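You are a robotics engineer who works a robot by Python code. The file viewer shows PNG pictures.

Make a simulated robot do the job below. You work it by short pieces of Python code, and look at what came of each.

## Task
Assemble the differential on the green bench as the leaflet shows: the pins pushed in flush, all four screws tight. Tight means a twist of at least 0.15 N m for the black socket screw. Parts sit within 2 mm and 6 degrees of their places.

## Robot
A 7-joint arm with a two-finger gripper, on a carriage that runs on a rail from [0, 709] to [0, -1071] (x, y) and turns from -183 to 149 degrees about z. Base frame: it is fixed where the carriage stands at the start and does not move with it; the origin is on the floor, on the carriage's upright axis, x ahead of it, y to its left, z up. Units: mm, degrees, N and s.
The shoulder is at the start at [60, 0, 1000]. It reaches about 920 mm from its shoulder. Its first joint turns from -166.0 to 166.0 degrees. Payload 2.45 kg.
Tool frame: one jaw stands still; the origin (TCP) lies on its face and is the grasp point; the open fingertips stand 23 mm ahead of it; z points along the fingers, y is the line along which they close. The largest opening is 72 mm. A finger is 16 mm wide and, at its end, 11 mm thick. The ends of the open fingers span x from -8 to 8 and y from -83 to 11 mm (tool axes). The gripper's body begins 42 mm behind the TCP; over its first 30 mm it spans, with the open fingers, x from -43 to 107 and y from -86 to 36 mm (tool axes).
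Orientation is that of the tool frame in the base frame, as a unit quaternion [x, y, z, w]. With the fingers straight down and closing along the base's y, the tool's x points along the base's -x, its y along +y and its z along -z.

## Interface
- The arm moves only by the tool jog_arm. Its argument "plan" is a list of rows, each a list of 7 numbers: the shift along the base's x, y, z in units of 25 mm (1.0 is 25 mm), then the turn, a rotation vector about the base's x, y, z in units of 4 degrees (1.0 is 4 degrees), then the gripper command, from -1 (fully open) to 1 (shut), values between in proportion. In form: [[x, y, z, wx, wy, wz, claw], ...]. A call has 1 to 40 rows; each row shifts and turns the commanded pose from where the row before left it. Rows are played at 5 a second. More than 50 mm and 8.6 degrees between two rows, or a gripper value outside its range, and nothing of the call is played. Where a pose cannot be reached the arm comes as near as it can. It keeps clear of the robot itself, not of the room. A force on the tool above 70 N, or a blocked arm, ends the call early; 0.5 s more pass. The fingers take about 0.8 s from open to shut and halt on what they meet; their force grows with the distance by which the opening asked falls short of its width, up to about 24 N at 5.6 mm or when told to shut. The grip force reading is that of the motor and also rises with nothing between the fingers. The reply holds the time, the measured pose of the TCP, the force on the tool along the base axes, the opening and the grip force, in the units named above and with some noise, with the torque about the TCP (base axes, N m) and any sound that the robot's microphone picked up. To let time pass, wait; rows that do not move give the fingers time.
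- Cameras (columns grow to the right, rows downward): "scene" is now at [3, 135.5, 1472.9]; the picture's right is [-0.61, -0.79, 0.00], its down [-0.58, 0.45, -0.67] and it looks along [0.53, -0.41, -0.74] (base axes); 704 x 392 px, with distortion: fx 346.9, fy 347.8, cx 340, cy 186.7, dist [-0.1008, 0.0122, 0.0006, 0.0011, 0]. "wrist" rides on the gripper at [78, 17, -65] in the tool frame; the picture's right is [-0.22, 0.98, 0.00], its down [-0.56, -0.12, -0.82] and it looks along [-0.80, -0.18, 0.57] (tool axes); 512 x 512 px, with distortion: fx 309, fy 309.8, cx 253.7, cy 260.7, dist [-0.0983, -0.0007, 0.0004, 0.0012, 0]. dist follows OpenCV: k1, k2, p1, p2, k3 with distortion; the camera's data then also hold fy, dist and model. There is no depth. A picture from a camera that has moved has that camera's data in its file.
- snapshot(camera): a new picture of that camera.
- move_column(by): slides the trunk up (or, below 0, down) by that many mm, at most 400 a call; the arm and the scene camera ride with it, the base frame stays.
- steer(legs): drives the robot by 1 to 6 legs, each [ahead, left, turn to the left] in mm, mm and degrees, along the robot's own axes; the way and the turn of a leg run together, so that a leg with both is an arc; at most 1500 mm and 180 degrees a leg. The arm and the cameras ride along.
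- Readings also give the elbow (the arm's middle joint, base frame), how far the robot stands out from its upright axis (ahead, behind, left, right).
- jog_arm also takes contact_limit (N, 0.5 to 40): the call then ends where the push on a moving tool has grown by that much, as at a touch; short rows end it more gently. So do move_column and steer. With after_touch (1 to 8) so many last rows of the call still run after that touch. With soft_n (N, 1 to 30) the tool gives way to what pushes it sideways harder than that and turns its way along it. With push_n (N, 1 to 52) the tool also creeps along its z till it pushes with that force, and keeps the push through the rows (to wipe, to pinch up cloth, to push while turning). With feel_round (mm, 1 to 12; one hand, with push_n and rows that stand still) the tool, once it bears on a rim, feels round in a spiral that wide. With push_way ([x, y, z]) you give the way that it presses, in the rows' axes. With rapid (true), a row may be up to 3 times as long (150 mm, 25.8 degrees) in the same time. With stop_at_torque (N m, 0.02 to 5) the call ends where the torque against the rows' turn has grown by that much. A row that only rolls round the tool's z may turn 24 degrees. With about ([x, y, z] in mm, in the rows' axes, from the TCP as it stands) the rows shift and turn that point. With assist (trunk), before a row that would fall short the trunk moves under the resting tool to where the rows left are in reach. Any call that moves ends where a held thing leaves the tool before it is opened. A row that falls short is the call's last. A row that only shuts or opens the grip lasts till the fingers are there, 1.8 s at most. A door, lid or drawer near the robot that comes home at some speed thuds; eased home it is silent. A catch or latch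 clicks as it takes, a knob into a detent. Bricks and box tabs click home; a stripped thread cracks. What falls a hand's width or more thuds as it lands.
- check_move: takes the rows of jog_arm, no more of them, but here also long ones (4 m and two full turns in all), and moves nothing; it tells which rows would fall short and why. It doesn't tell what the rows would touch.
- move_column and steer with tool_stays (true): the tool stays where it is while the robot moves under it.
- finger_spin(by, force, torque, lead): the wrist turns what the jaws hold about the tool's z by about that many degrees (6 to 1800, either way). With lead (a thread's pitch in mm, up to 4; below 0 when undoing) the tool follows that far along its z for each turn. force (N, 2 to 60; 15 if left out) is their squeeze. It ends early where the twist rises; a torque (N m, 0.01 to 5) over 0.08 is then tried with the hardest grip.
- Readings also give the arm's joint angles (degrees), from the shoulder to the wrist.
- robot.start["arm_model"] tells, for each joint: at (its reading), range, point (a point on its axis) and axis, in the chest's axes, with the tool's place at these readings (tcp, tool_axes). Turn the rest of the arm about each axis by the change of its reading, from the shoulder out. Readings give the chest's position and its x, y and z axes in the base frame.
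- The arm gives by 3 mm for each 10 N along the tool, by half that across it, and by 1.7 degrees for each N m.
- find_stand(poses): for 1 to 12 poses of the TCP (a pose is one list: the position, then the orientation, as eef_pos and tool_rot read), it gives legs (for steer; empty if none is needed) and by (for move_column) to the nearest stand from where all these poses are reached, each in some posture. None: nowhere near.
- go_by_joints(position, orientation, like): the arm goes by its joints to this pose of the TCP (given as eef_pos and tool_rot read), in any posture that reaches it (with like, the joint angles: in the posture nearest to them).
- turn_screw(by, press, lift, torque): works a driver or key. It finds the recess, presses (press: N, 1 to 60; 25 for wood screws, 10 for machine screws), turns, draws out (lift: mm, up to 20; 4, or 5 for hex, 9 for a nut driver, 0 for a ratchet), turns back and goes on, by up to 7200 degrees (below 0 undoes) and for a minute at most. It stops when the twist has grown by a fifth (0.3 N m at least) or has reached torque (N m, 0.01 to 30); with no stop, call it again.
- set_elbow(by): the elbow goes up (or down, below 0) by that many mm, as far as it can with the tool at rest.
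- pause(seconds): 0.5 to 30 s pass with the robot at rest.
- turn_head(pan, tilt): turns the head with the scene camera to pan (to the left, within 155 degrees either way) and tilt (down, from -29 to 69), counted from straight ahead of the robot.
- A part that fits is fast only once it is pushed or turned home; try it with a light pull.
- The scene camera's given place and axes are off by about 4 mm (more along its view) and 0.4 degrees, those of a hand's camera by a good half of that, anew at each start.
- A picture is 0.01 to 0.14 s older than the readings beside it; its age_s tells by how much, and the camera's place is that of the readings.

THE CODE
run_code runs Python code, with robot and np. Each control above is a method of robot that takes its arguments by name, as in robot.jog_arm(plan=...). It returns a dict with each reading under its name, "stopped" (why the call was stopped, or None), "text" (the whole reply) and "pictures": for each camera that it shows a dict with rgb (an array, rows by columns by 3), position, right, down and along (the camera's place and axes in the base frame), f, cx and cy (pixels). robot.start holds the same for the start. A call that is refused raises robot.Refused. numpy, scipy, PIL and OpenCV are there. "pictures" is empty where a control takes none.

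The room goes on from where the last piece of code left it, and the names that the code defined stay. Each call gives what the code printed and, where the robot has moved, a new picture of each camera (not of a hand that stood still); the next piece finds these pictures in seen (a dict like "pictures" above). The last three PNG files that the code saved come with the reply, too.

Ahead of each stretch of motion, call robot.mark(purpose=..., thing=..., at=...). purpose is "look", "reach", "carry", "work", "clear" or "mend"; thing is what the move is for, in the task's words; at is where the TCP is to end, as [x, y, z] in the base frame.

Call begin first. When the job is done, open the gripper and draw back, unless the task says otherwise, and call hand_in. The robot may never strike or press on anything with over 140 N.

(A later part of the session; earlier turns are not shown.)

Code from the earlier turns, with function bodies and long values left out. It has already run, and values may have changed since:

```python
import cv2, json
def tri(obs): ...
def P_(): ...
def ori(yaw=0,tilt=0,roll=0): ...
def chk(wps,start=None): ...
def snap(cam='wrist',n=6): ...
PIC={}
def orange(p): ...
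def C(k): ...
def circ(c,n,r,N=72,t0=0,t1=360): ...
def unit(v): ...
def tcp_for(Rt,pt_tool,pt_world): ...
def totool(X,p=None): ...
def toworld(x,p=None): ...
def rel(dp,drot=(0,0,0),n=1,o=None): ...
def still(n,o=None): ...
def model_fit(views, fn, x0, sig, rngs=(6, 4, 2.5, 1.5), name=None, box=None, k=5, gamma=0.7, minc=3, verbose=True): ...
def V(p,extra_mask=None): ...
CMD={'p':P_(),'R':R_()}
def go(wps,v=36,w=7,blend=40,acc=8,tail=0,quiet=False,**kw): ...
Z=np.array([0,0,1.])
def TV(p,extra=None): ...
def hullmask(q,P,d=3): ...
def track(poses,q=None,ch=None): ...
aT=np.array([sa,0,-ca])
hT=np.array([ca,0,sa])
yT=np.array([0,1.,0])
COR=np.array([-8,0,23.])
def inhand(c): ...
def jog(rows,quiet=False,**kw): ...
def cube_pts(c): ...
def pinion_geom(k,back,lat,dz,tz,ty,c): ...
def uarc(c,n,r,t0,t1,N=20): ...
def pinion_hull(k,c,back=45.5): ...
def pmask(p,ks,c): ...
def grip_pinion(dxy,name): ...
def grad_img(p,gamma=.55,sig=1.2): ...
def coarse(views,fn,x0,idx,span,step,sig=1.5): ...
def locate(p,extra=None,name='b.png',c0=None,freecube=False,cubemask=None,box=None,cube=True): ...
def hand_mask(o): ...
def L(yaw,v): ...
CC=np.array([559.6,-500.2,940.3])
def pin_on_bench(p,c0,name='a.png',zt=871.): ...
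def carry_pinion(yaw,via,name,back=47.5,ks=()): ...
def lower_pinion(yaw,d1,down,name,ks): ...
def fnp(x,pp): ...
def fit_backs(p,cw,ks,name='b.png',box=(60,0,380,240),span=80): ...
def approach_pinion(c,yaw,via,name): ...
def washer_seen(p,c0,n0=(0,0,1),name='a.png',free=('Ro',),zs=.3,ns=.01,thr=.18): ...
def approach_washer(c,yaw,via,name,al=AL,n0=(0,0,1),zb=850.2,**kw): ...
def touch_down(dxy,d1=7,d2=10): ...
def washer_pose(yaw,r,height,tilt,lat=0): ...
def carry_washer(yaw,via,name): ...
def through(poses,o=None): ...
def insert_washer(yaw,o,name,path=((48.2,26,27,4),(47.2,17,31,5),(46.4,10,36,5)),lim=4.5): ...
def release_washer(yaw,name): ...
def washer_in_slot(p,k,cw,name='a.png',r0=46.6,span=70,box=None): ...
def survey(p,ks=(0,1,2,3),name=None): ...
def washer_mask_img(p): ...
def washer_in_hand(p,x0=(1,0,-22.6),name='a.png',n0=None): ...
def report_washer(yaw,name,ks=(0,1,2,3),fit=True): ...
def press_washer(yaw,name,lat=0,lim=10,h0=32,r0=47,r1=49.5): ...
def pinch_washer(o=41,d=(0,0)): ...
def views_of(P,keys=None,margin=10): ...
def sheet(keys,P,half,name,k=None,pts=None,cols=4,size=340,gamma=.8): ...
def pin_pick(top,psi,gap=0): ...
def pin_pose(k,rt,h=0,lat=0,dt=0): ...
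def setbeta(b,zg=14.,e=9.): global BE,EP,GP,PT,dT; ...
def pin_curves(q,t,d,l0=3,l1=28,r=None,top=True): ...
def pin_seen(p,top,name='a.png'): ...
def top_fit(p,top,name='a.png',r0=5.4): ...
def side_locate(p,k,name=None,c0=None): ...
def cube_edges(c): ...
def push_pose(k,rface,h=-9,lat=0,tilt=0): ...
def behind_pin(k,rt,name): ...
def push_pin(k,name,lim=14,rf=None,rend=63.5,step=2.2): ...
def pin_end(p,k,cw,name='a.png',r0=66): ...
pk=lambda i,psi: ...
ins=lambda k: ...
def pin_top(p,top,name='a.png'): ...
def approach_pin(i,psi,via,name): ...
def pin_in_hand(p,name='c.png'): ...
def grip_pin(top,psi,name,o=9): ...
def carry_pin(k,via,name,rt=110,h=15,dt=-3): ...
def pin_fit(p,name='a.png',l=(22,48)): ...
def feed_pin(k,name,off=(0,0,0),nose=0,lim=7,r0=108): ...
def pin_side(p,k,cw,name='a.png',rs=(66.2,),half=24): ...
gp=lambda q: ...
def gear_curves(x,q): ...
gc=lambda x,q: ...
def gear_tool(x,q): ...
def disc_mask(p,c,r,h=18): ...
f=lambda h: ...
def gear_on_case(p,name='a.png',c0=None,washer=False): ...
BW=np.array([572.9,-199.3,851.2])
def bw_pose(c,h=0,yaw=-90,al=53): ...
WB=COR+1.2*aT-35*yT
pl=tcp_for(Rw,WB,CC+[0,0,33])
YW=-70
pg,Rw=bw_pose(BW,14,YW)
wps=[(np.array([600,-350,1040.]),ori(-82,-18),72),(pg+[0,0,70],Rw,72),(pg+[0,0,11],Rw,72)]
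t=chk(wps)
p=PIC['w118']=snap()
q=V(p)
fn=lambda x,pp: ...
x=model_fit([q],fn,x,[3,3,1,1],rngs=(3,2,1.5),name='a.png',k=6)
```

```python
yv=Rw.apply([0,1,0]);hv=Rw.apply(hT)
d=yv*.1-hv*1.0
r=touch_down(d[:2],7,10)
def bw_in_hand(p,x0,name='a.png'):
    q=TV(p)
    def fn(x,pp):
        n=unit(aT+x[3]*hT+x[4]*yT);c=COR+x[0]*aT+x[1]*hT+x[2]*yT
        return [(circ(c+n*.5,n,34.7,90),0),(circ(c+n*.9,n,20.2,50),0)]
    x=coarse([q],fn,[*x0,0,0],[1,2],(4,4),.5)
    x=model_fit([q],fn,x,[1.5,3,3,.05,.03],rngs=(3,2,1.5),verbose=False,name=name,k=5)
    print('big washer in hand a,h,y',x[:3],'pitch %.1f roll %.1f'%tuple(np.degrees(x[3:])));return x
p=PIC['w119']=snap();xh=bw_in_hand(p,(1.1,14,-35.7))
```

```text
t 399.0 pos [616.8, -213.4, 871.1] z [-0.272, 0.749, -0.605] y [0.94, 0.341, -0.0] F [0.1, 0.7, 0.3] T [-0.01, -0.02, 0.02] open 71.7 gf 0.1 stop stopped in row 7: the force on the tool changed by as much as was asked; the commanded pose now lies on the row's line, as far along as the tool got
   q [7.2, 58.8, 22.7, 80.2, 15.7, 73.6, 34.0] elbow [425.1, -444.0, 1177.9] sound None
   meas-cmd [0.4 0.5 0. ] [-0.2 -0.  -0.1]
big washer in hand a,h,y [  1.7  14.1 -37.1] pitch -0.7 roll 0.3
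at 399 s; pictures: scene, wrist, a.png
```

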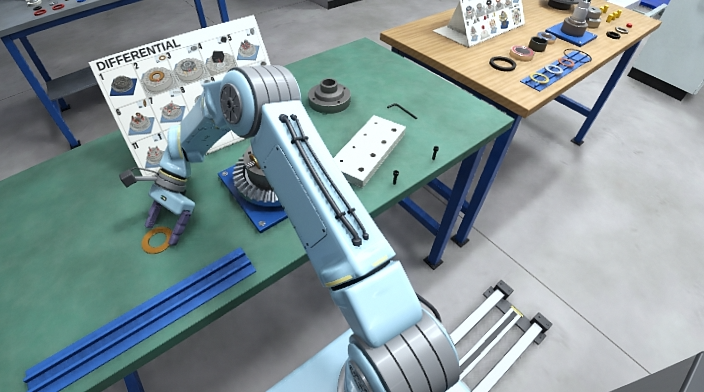

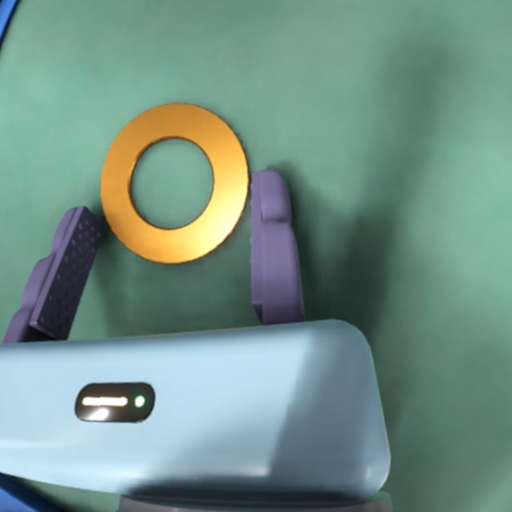

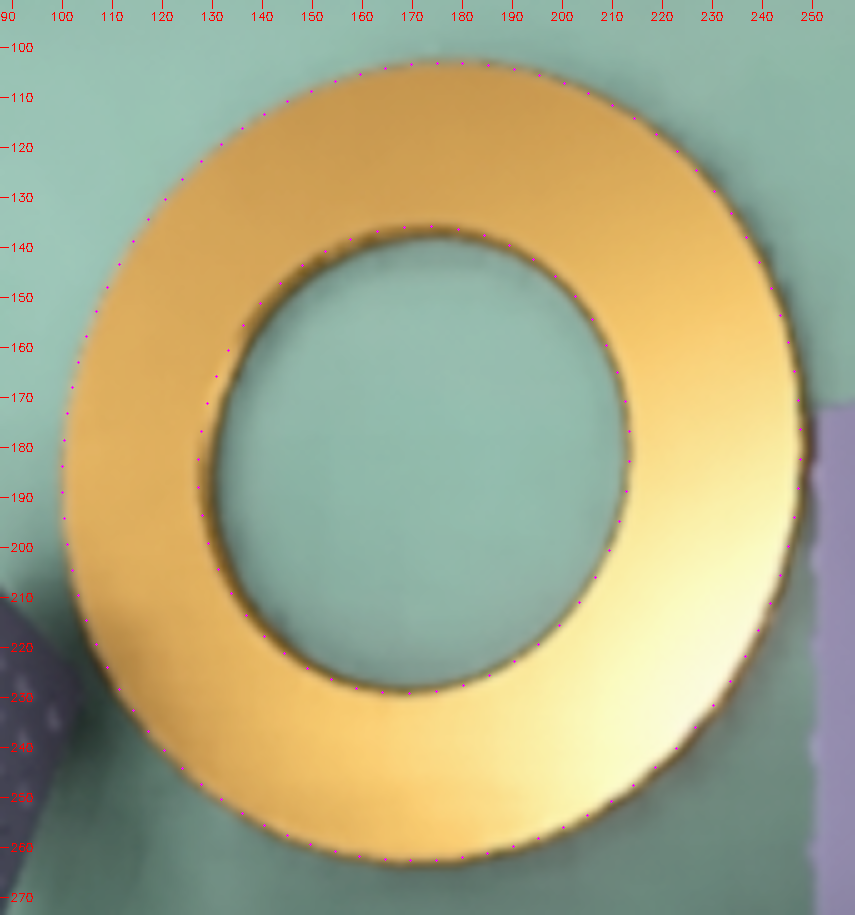

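```python
keep=CMD['p'].copy(),CMD['R'];d=hv*14.0-yv*.8;d[2]=0
r=jog(rel(d*.3+(-yv*.3),n=2)+rel(d*.7+yv*.3,n=4),push_n=1.5,push_way=[0,0,-1])
CMD.update(p=np.r_[(keep[0]+d)[:2],P_()[2]-.3],R=keep[1])
p=PIC['w120']=snap();xh=bw_in_hand(p,(1.3,.5,-35.9))
```

```text
t 400.6 pos [610.3, -201.8, 870.6] z [-0.272, 0.749, -0.605] y [0.94, 0.341, -0.0] F [0.1, -0.5, 0.8] T [-0.02, -0.01, 0.01] open 71.7 gf 0.1 stop None
   q [6.3, 58.3, 22.9, 81.5, 17.1, 71.9, 34.6] elbow [424.6, -434.4, 1184.5] sound None
   meas-cmd [0. 0. 0.] [0. 0. 0.]
big washer in hand a,h,y [  1.7   0.9 -35.2] pitch -0.5 roll 0.8
at 401 s; pictures: scene, wrist, a.png
```

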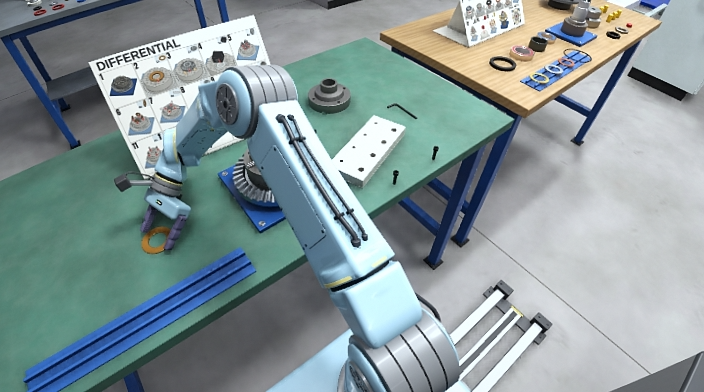

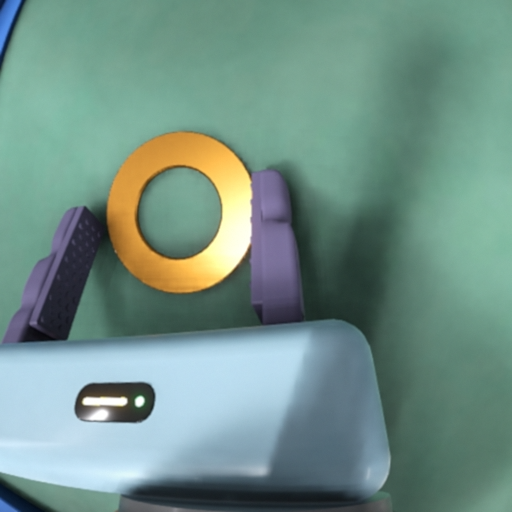

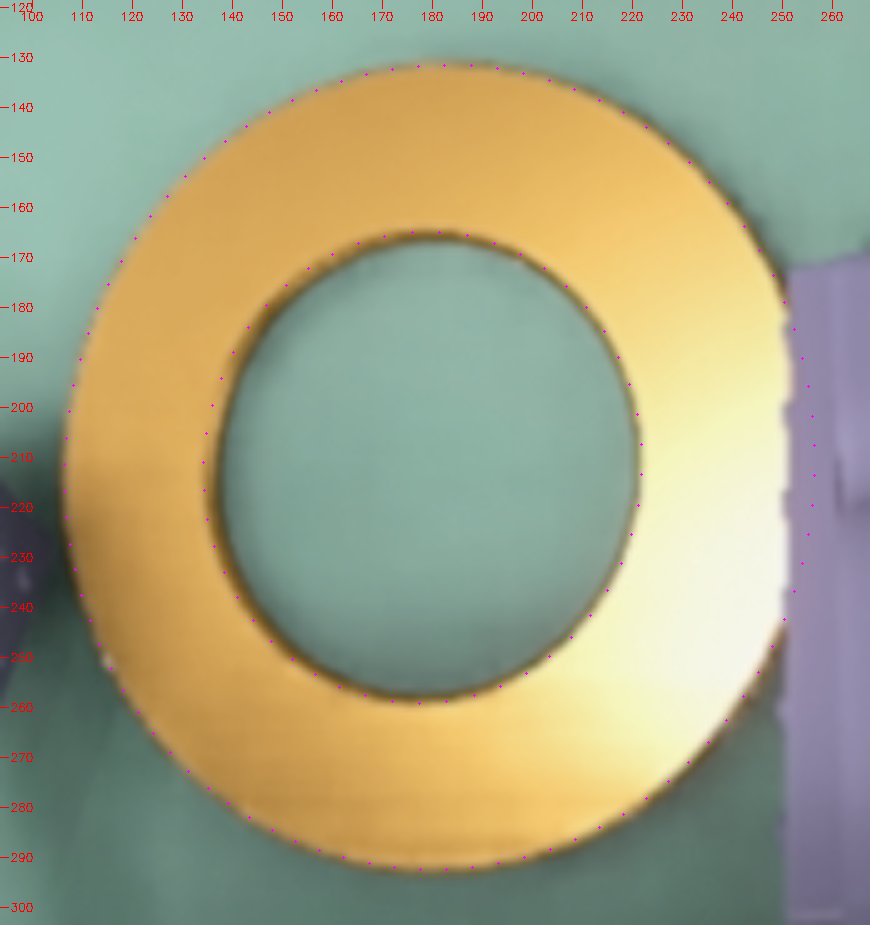

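```python
keep=CMD['p'].copy(),CMD['R'];d=hv*.5+yv*.3;d[2]=0
r=jog(rel(d,n=2)+still(4,65),push_n=2.5,push_way=[0,0,-1])
CMD.update(p=np.r_[(keep[0]+d)[:2],P_()[2]-.5],R=keep[1])
p=PIC['w121']=snap();xh=bw_in_hand(p,(1.3,.5,-35))
```

```text
t 402.6 pos [611.6, -199.9, 870.8] z [-0.271, 0.749, -0.604] y [0.94, 0.341, 0.002] F [-0.2, -0.6, 4.2] T [0.04, -0.01, 0.03] open 69.0 gf 18.1 stop None
   q [6.1, 58.4, 23.0, 81.4, 17.2, 71.9, 34.7] elbow [424.1, -431.1, 1181.3] sound None
   meas-cmd [0. 0. 0.] [0. 0. 0.]
big washer in hand a,h,y [  1.7  -0.6 -34.6] pitch -0.6 roll 0.7
at 403 s; pictures: scene, wrist, a.png
```

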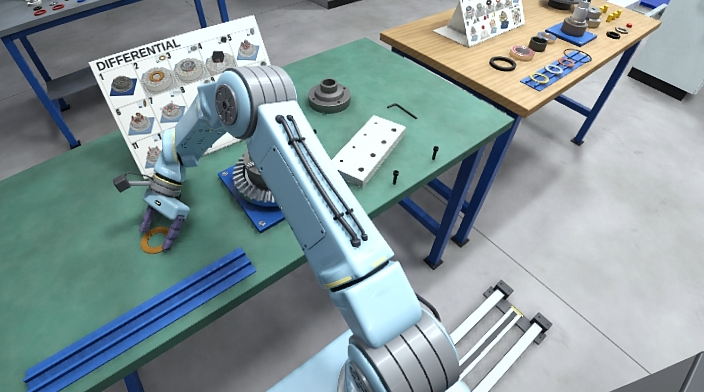

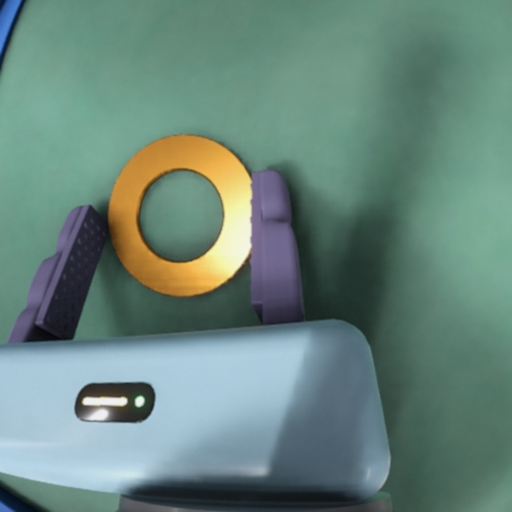

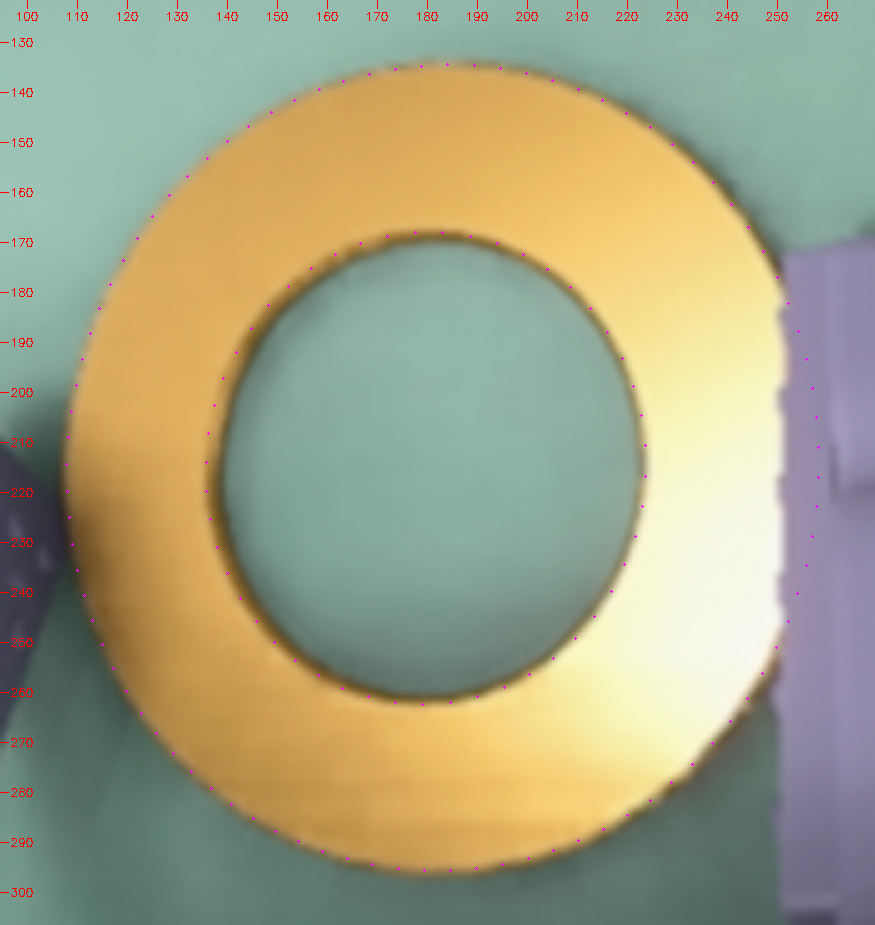

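```python
WB=COR+1.3*aT-.6*hT-34.6*yT
HUB=np.array([.6,.2,45.8])
p0=CMD['p'];pl=tcp_for(Rw,WB,CC+[HUB[0],HUB[1],52])
wps=[(p0+[0,0,70],None,None),(p0+[0,-50,165],Rw,None),(pl+[0,0,24],Rw,None),(pl,Rw,None)]
print(chk(wps))
robot.mark(purpose='carry',thing='big washer',at=(pl-[0,0,18]).tolist())
go(wps,v=30,acc=6,tail=2,blend=35)
p=PIC['w122']=snap();xh=bw_in_hand(p,(1.5,-.6,-34.6),'c.png')
def hub_seen(p,name='a.png'):
    q=V(p);wm=cv2.dilate((orange(p)>.18).astype(np.uint8),np.ones((3,3)))>0;q['mask']=q['mask']|wm
    fn=lambda x,pp:[(circ(x[:3],Z,11.55,40),0)]
    x=coarse([q],fn,CC+HUB,[0,1],(4,4),.4)
    return model_fit([q],fn,x,[3,3,.4],rngs=(3,2,1.5),name=name,k=8,box=(100,120,280,310))
xhub=hub_seen(p);print('washer rel hub',toworld(WB)-xhub,'hub rel CC',xhub-CC)
```

```text
every row is in reach
t 406.9 pos [597.9, -501.9, 1011.3] z [-0.272, 0.747, -0.606] y [0.939, 0.344, 0.002] F [0.7, -0.4, -0.2] T [-0.03, -0.03, 0.01] open 69.0 gf 14.4 stop None
   q [33.6, 49.9, 24.1, 70.7, -13.9, 114.9, 13.9] elbow [346.2, -582.2, 1234.1] sound None
   meas-cmd [ 0.8 -1.6  0.1] [-0.3 -0.2  0.1]
big washer in hand a,h,y [  2.4  -0.6 -34.7] pitch -0.3 roll -0.8
fit [560.28, -502.45, 985.73] sd [0.16, 0.08, 0.34] med px 0.17 n 40
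washer rel hub [0.8 0.7 6.5] hub rel CC [ 0.7 -2.2 45.4]
at 407 s; pictures: scene, wrist, c.png, a.png
```

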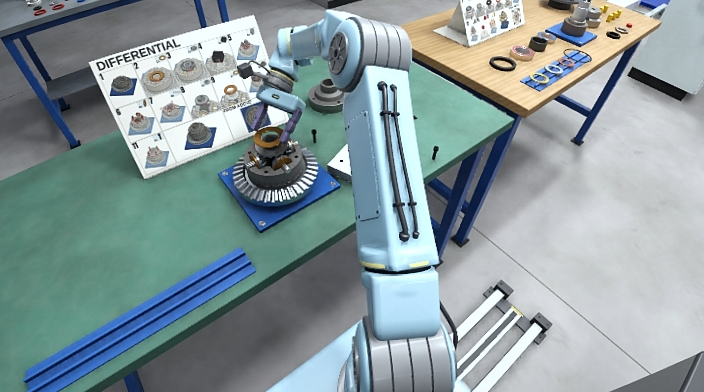

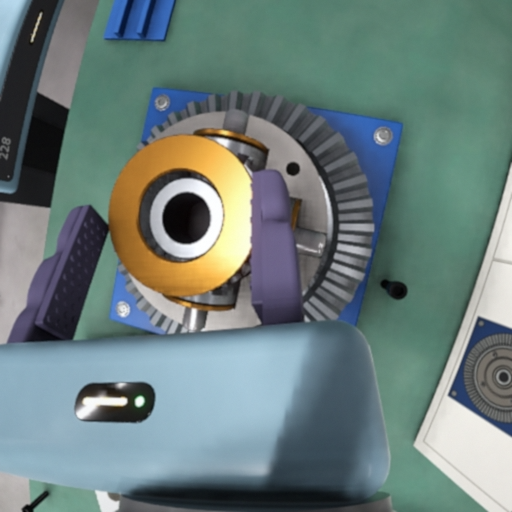

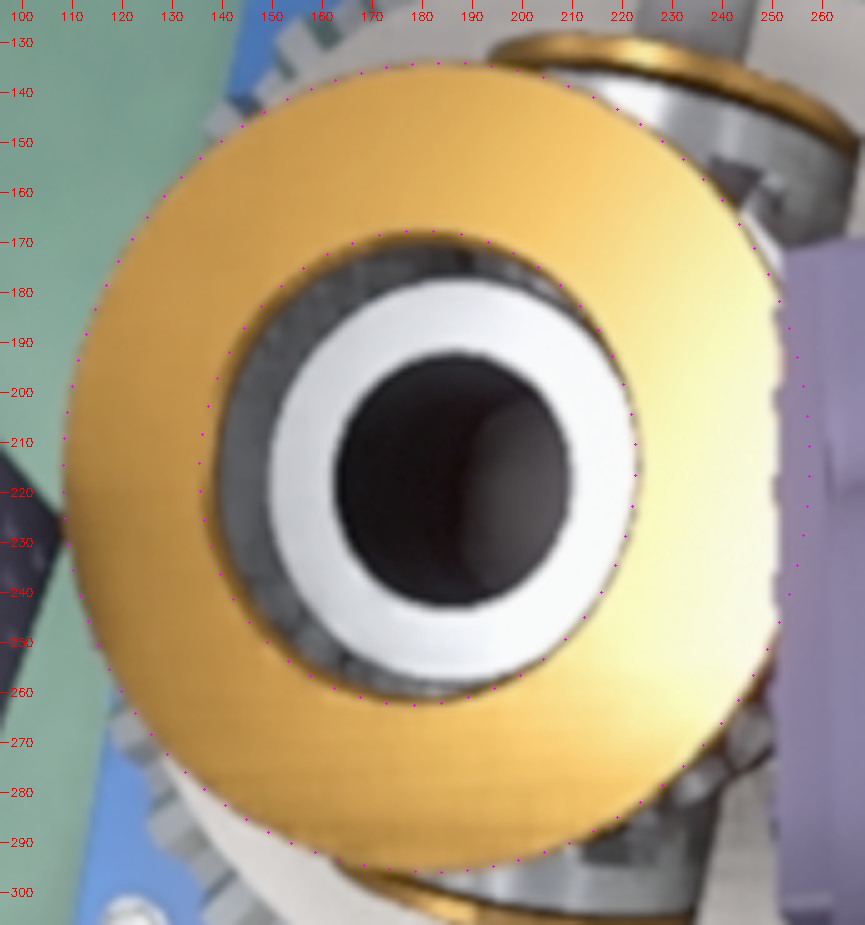

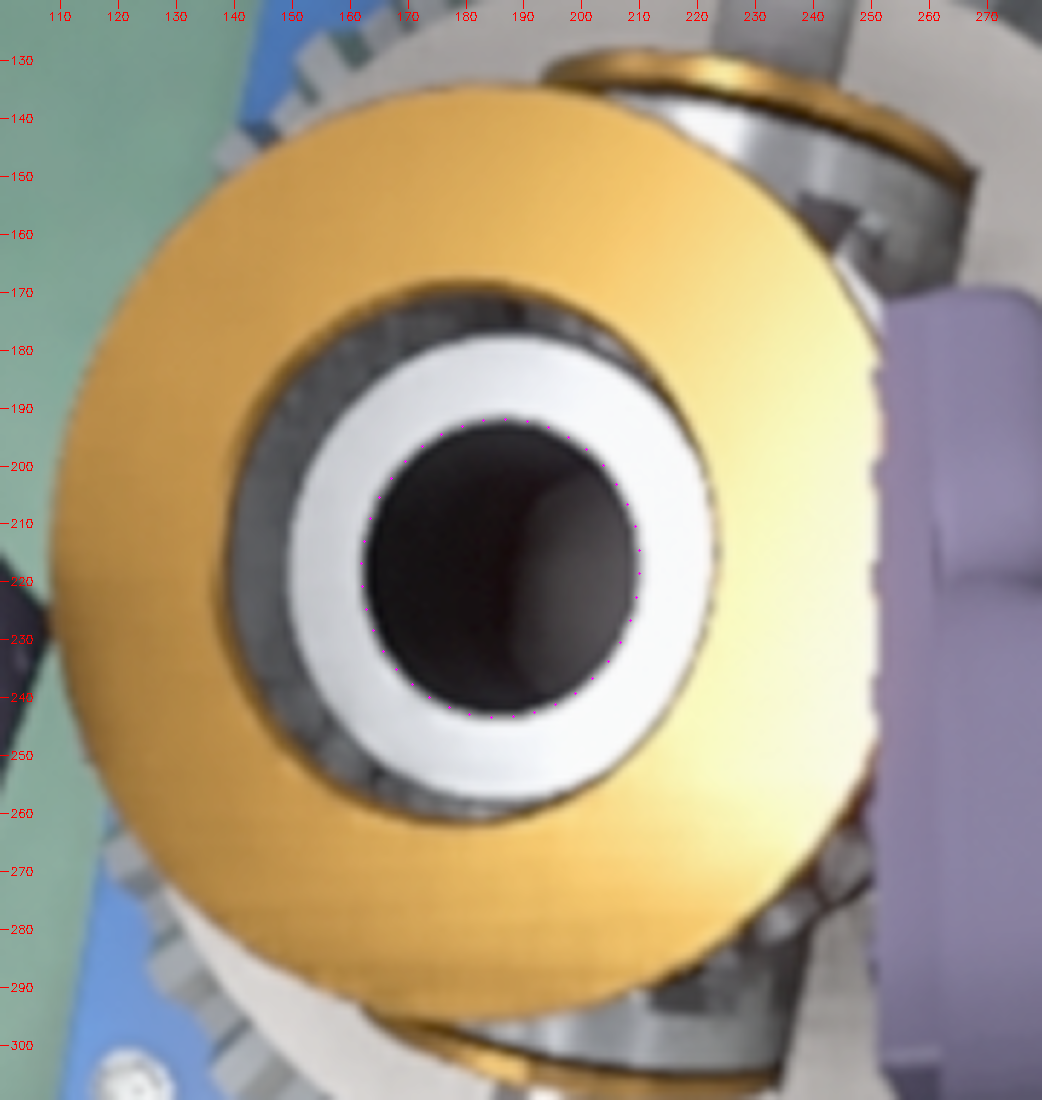

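```python
f=lambda h:(tcp_for(Rw,WB,CC+[HUB[0]-.5,HUB[1]-.3,h]),Rw)
r=jog(through([(*f(48),2),(*f(43),3),(*f(33),4)]),contact_limit=3)
p=PIC['w123']=snap();xh=bw_in_hand(p,(1.5,-.6,-34.6),'c.png')
q=V(p);fn=lambda x,pp:[(circ(x[:3],Z,11.55,40),0)]
xhub=hub_seen(p);print('washer rel hub',toworld(WB)-xhub,'hub rel CC',xhub-CC)
```

```text
t 409.1 pos [596.4, -501.5, 991.8] z [-0.273, 0.748, -0.605] y [0.939, 0.343, 0.001] F [-0.1, -0.2, 0.7] T [0.02, 0.0, 0.05] open 69.0 gf 14.7 stop None
   q [33.4, 51.0, 23.5, 71.9, -12.7, 112.3, 13.9] elbow [353.0, -583.5, 1226.2] sound None
   meas-cmd [-0.2 -0.9 -0.4] [-0.2 -0.1  0.1]
big washer in hand a,h,y [  2.4  -0.5 -34.6] pitch 2.8 roll -0.1
fit [560.27, -500.66, 985.74] sd [0.16, 0.06, 0.3] med px 0.12 n 40
washer rel hub [ -0.8  -0.6 -12.9] hub rel CC [ 0.7 -0.5 45.4]
at 409 s; pictures: scene, wrist, c.png, a.png
```

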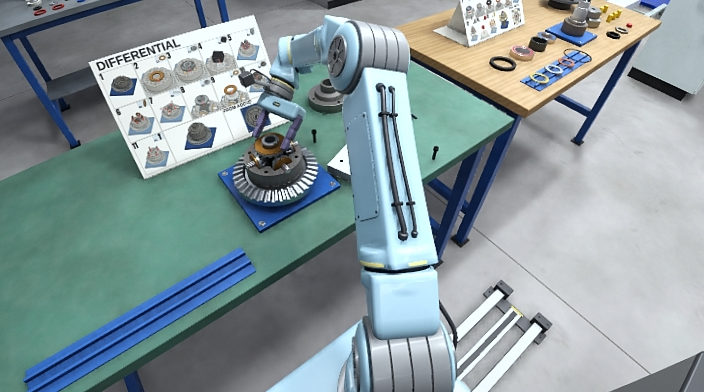

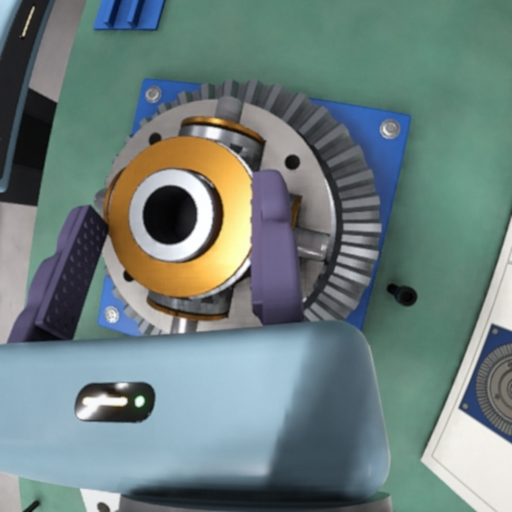

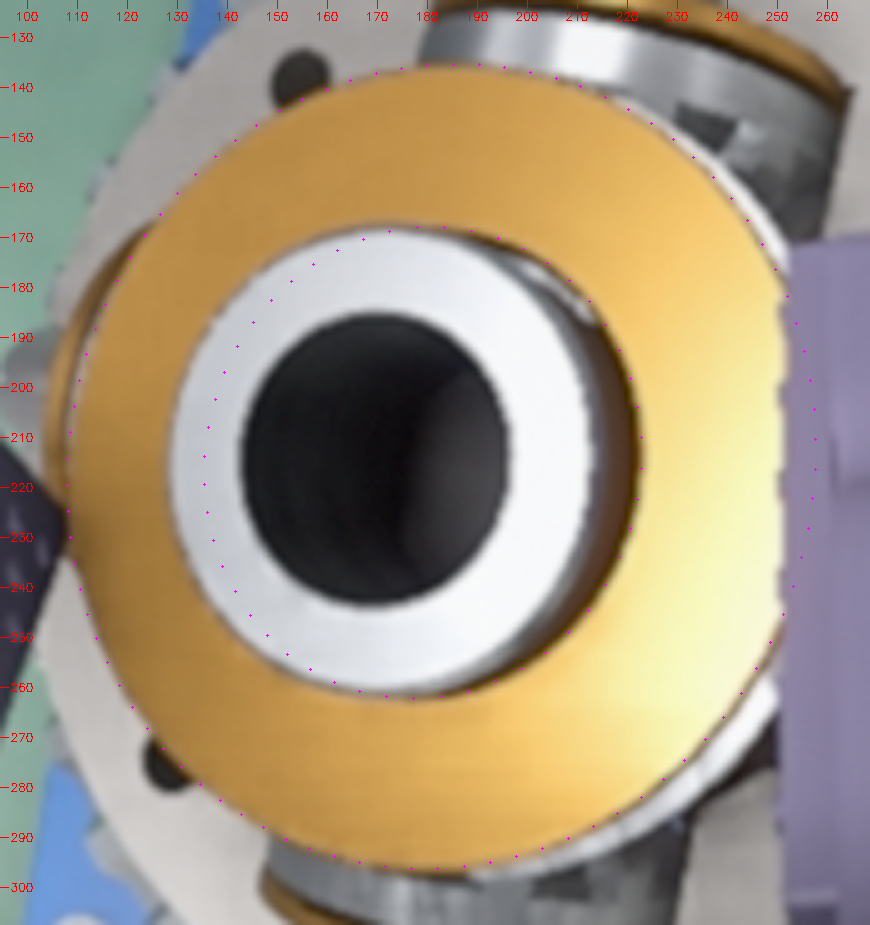

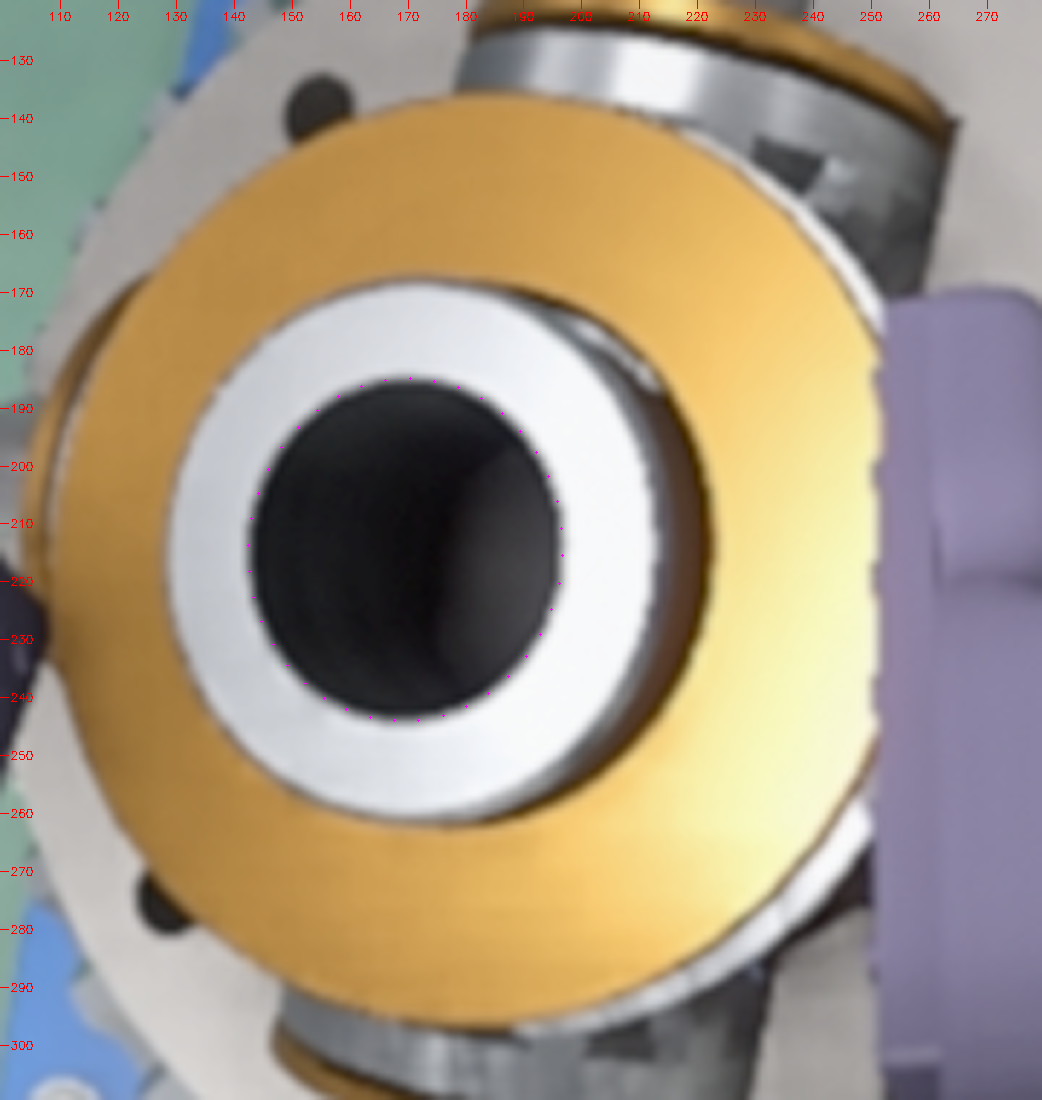

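```python
cv0=np.array([760,-806,880.])
vs=sorted([v for v in views_of(cv0,margin=40) if v[0][0]=='w'],key=lambda v:v[1]);print(vs)
sheet(['w91','w82','w43','w116','w117','w65','w68','w85','w80','w104','s112','s69'],cv0,80,'a.png',cols=4,size=345)
```

```text
[('w91', 416, [179, 272]), ('w80', 424, [432, 174]), ('w81', 427, [434, 174]), ('w42', 430, [429, 153]), ('w82', 430, [453, 272]), ('w41', 434, [428, 131]), ('w116', 458, [439, 291]), ('w115', 466, [438, 279]), ('w24', 486, [43, 293]), ('w117', 487, [421, 272]), ('w2', 514, [139, 309]), ('w111', 514, [450, 341]), ('w87', 521, [88, 277]), ('w86', 526, [91, 265]), ('w112', 527, [420, 285]), ('w109', 533, [421, 243]), ('w85', 539, [97, 256]), ('w110', 542, [444, 347]), ('w108', 554, [418, 239]), ('w114', 819, [407, 417]), ('w113', 822, [403, 405])]
at 409 s; pictures: a.png
```

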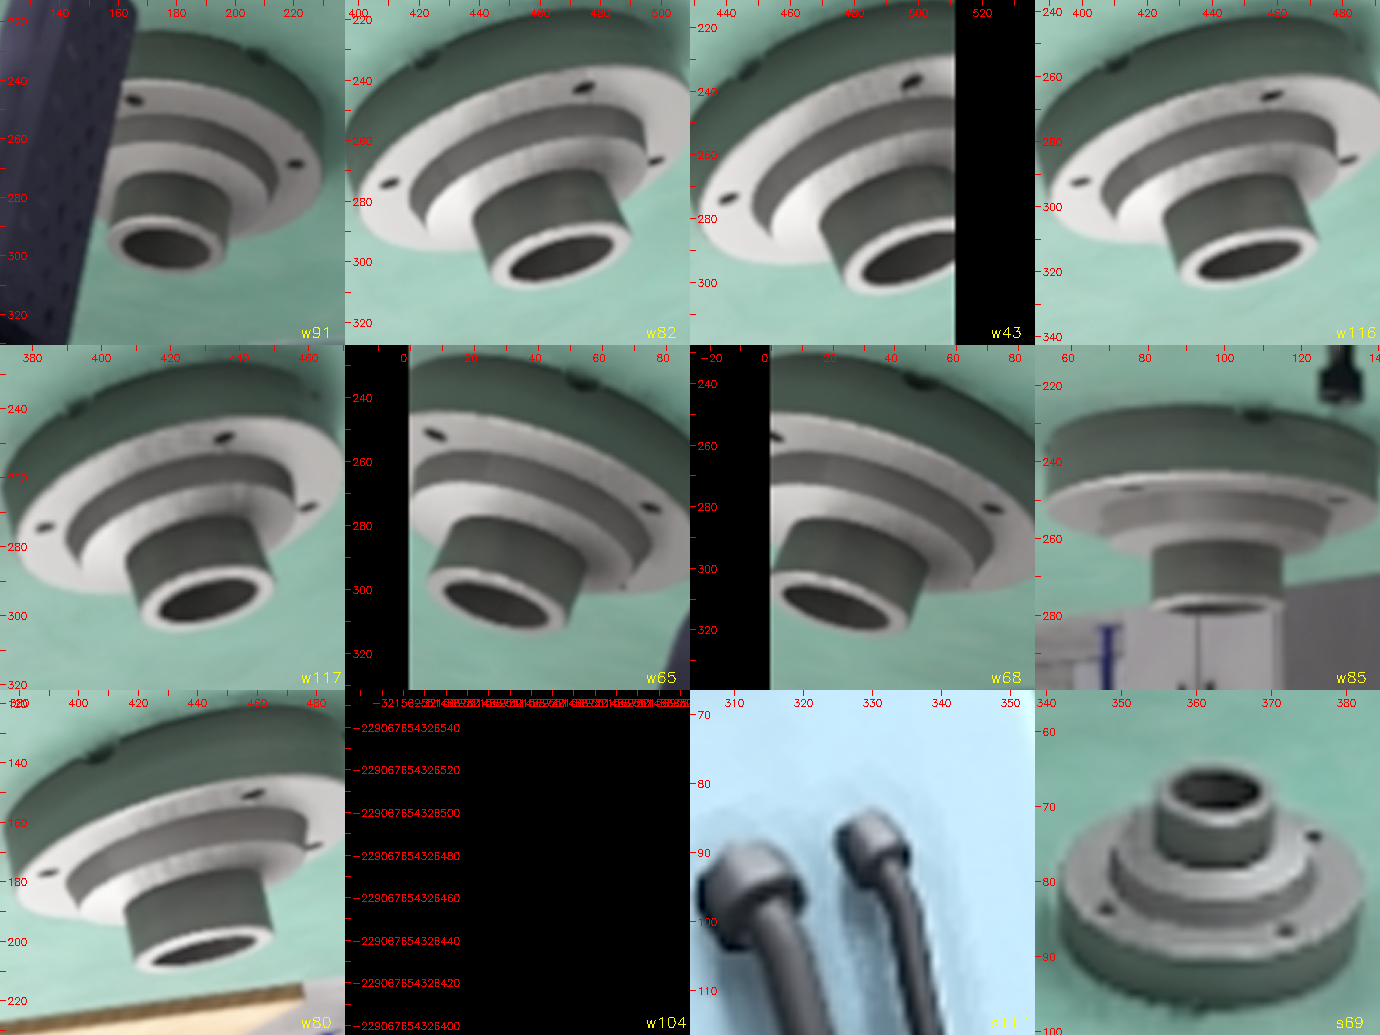

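```python
t,e=tri([(C(a),b) for a,b in [('w91',(177,297)),('w82',(467,299)),('w116',(448,318)),('w117',(431,295)),('w65',(27,305)),('w85',(98,278)),('s69',(362.5,67.7))]]);print(t,e)
h1,e=tri([(C(a),b) for a,b in [('w91',(166,247)),('w82',(410.5,274)),('w116',(399,292.5)),('w117',(384,274.5)),('w65',(8,252)),('s69',(372,86.5))]]);print(h1,e)
h2,e=tri([(C(a),b) for a,b in [('w91',(221,268.5)),('w82',(474.5,243)),('w116',(459,266)),('w117',(435.5,248.5)),('w65',(75,274.5)),('s69',(348,83.7))]]);print(h2,e)
print(np.linalg.norm((h1-t)[:2]),np.degrees(np.arctan2(*(h1-t)[1::-1])),np.linalg.norm((h2-t)[:2]),np.degrees(np.arctan2(*(h2-t)[1::-1])))
def cover_curves(x,q,zb=850.2):
    # x: cx,cy,ang, z_fl,R_fl, z_st,R_st, z_top,R_hub,R_bore
    c=np.array([x[0],x[1],0.]);v=q['position'][:2]-c[:2];a0=np.arctan2(v[1],v[0])
    ar=lambda r,z,t0,t1,N=20:np.array([c+[r*np.cos(a0+t),r*np.sin(a0+t),z] for t in np.radians(np.linspace(t0,t1,N))])
    cs=[(ar(x[4],x[3],-110,110,36),0),(ar(x[4],zb,-65,65),0),(ar(x[6],x[3],-70,70),0),(ar(x[6],x[5],-70,70),0),(ar(x[8],x[5],-70,70,14),0),(ar(x[8],x[7],0,355,30),0),(ar(x[9],x[7],0,355,30),0)]
    if 'holes' not in q: q['holes']=[k for k in range(4) if np.cos(np.radians(x[2]+90*k)-a0)>.15]
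    for k in q['holes']:
        a=np.radians(x[2]+90*k);cs.append((circ(c+[55.15*np.cos(a),55.15*np.sin(a),x[3]],Z,3.7,10),0))
    return cs
ang=np.degrees(np.arctan2(*(h1-t)[1::-1]))
vs=[V(PIC[k]) for k in('w82','w91','w116','w117','w65','w85','w80')]
xc=model_fit(vs,cover_curves,[t[0],t[1],ang,h1[2],66.2,h1[2]+13,44,t[2],25,19],[3,3,3,2,.5,4,4,2,3,3],rngs=(4,3,2,1.5),name='a.png',k=9)
```

```text
[ 760.5 -803.8  917.5] [[0.3, 0.3], [-1.0, -0.6], [1.7, -1.9], [-0.6, -0.3], [-1.7, 0.4], [0.3, 0.9], [0.3, -0.1]]
[ 707.  -798.8  878.8] [[0.5, -0.3], [-0.2, -0.3], [-0.0, -0.4], [0.2, -1.0], [-1.6, 0.5], [0.1, -0.4]]
[ 767.2 -750.3  878.4] [[0.2, 0.1], [-0.1, -1.0], [-1.5, -0.4], [0.6, -1.0], [-0.9, 0.7], [0.1, -0.6]]
53.694948969907024 174.67603111579083 53.888622016422666 82.87810069032601
fit [762.76, -806.5, 176.52, 876.55, 65.91, 890.08, 43.12, 917.02, 18.6, 18.34] sd [0.13, 0.19, 0.32, 0.12, 0.14, 0.15, 0.2, 0.1, 0.14, 0.15] med px 0.44 n 1214
at 409 s; pictures: a.png
```

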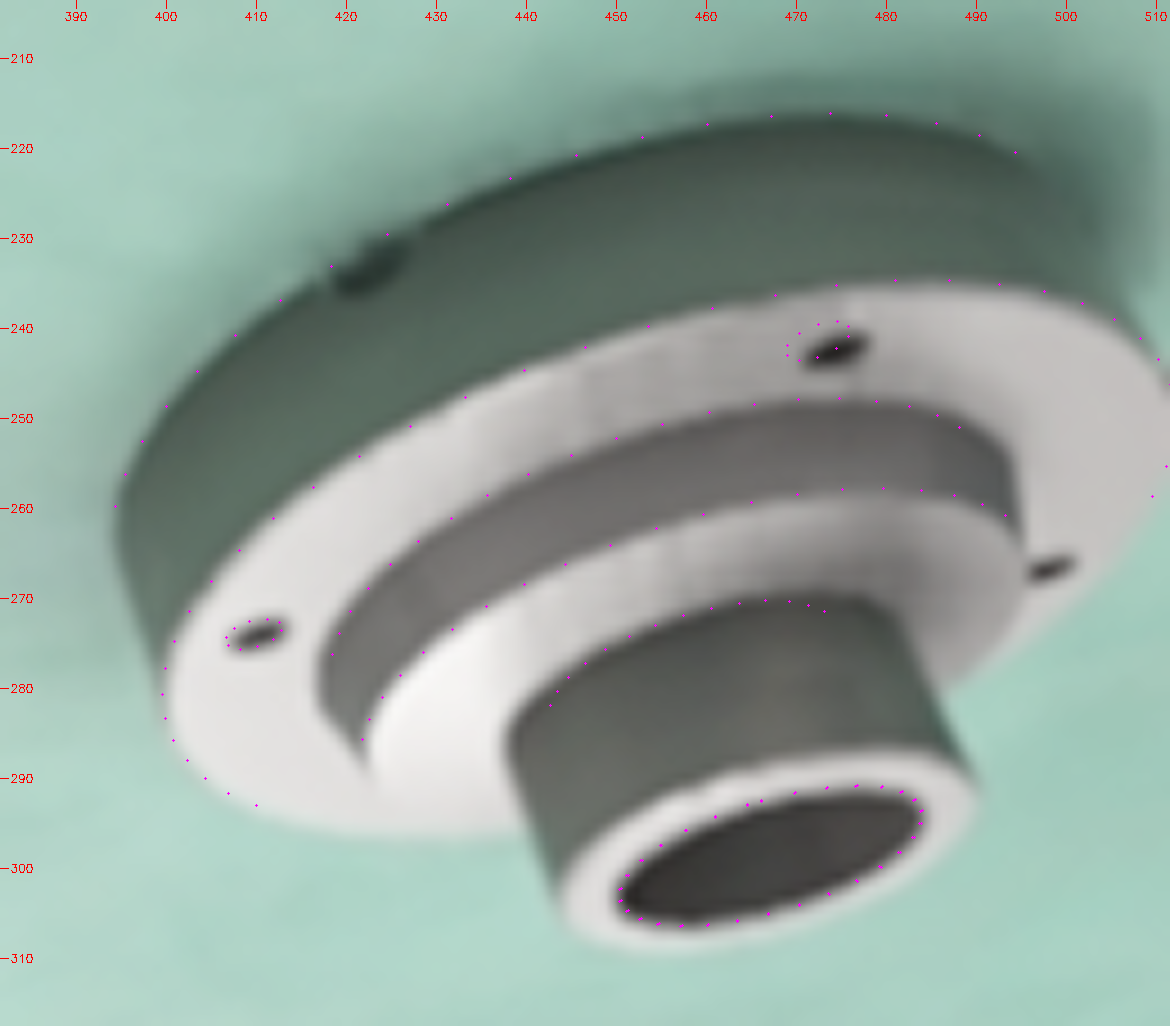

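```python
vs=[V(PIC[k]) for k in('w82','w91','w116','w117','w65','w85','w80')]
xc=model_fit(vs,cover_curves,[762.5,-806.2,174,876.6,66.1,890.3,43.1,917,25.6,18.8],[3,3,2,2,.3,2,2,2,1,1],rngs=(2,1.5,1.2),name='a.png',k=9)
sheet(['w91','w116','w117','w65','w85','s69'],cv0,80,'b.png',cols=3,size=450,pts=lambda q:np.vstack([c for c,_ in cover_curves(xc,dict(q))]))
```

```text
fit [762.91, -806.72, 174.82, 877.24, 66.26, 891.73, 45.08, 916.64, 24.64, 18.44] sd [0.12, 0.18, 0.26, 0.13, 0.14, 0.16, 0.19, 0.12, 0.16, 0.15] med px 0.49 n 1147
at 409 s; pictures: a.png, b.png
```

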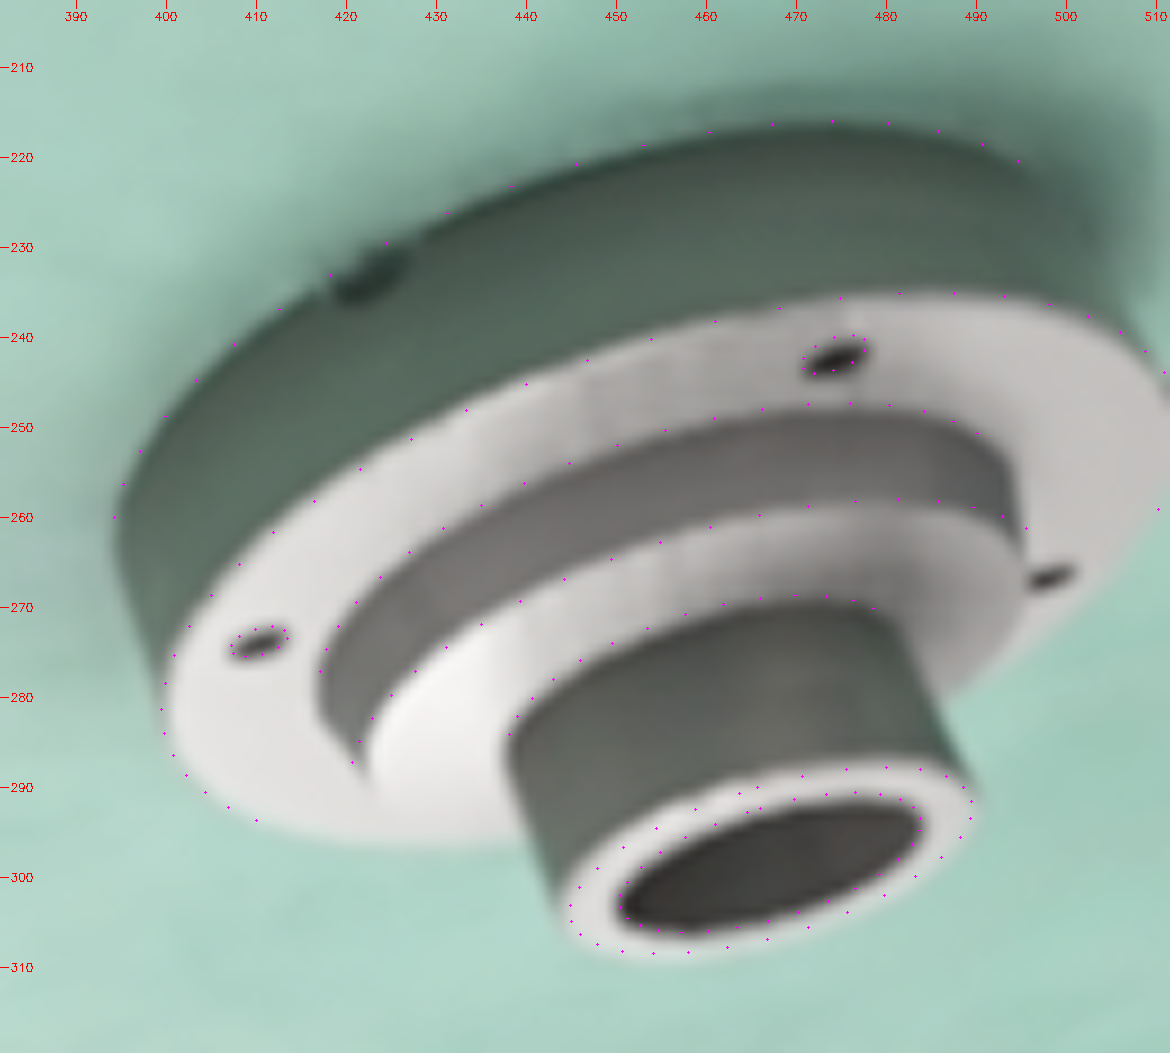

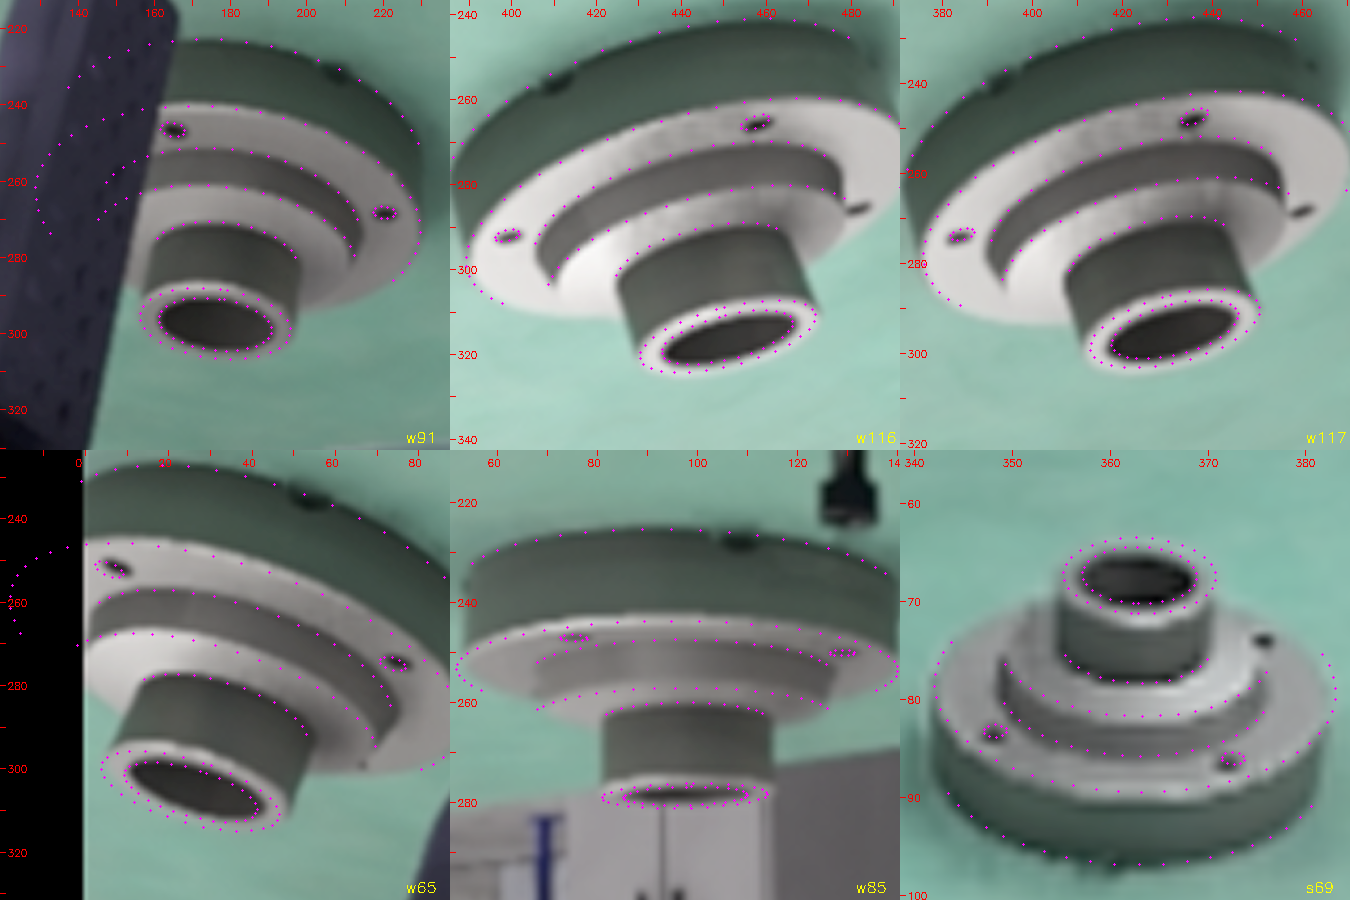

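```python
XC=xc.copy()
robot.mark(purpose='clear',thing='big washer',at=(CMD['p']+[10,-20,50]).tolist())
r=jog(rel([0,0,.5],n=1,o=72)+rel(yv*1.2,n=1,o=72)+rel(-hv*3+[0,0,3],n=1,o=72)+rel(-hv*5+[0,0,12],n=1,o=72)+rel(-hv*4+[0,0,16],n=1,o=72)+rel(-hv*2+[0,0,8],n=1,o=72))
p=PIC['w124']=snap();q=V(p)
m=hullmask(q,np.vstack([circ(CC+[0,0,h],Z,37,40) for h in(18,35)]),4)|hullmask(q,np.vstack([circ(CC+[0,0,h],Z,20,40) for h in(30,46)]),4)
wm=cv2.dilate((orange(p)>.18).astype(np.uint8),np.ones((5,5)))>0
cw=locate(p,extra=pmask(p,(0,1,2,3),CC)|wm|m,cube=False,box=(80,80,380,340))[:3]
fn=lambda x,pp:[(circ(x[:3],Z,11.55,40),0),(circ([x[3],x[4],x[2]-11.7],Z,34.7,70),0)]
x=model_fit([V(p)],fn,[*(cw+HUB),*cw[:2]],[3,3,.3,3,3],rngs=(4,3,2,1.5),name='a.png',k=7)
print('case',cw-CC,'hub',x[:3]-cw,'washer',x[3:]-cw[:2])
```

```text
t 410.8 pos [604.0, -512.2, 1033.5] z [-0.272, 0.747, -0.606] y [0.939, 0.344, 0.002] F [0.1, 0.2, 0.3] T [0.0, -0.03, 0.04] open 71.9 gf 0.0 stop None
   q [33.8, 50.3, 24.4, 65.8, -17.6, 121.3, 12.4] elbow [348.5, -582.1, 1230.6] sound None
   meas-cmd [1.4 1.2 1.8] [-0.3 -0.2  0.1]
fit [560.14, -502.76, 939.74, -0.65, 0.2, 0.0] sd [0.12, 0.09, 0.21, 0.15, 0.15, 0.15] med px 0.2 n 93
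fit [560.76, -503.37, 985.42, 560.59, -503.29] sd [0.13, 0.09, 0.23, 0.17, 0.11] med px 0.19 n 88
case [ 0.5 -2.6 -0.6] hub [ 0.6 -0.6 45.7] washer [ 0.5 -0.5]
at 411 s; pictures: scene, wrist, b.png, a.png
```

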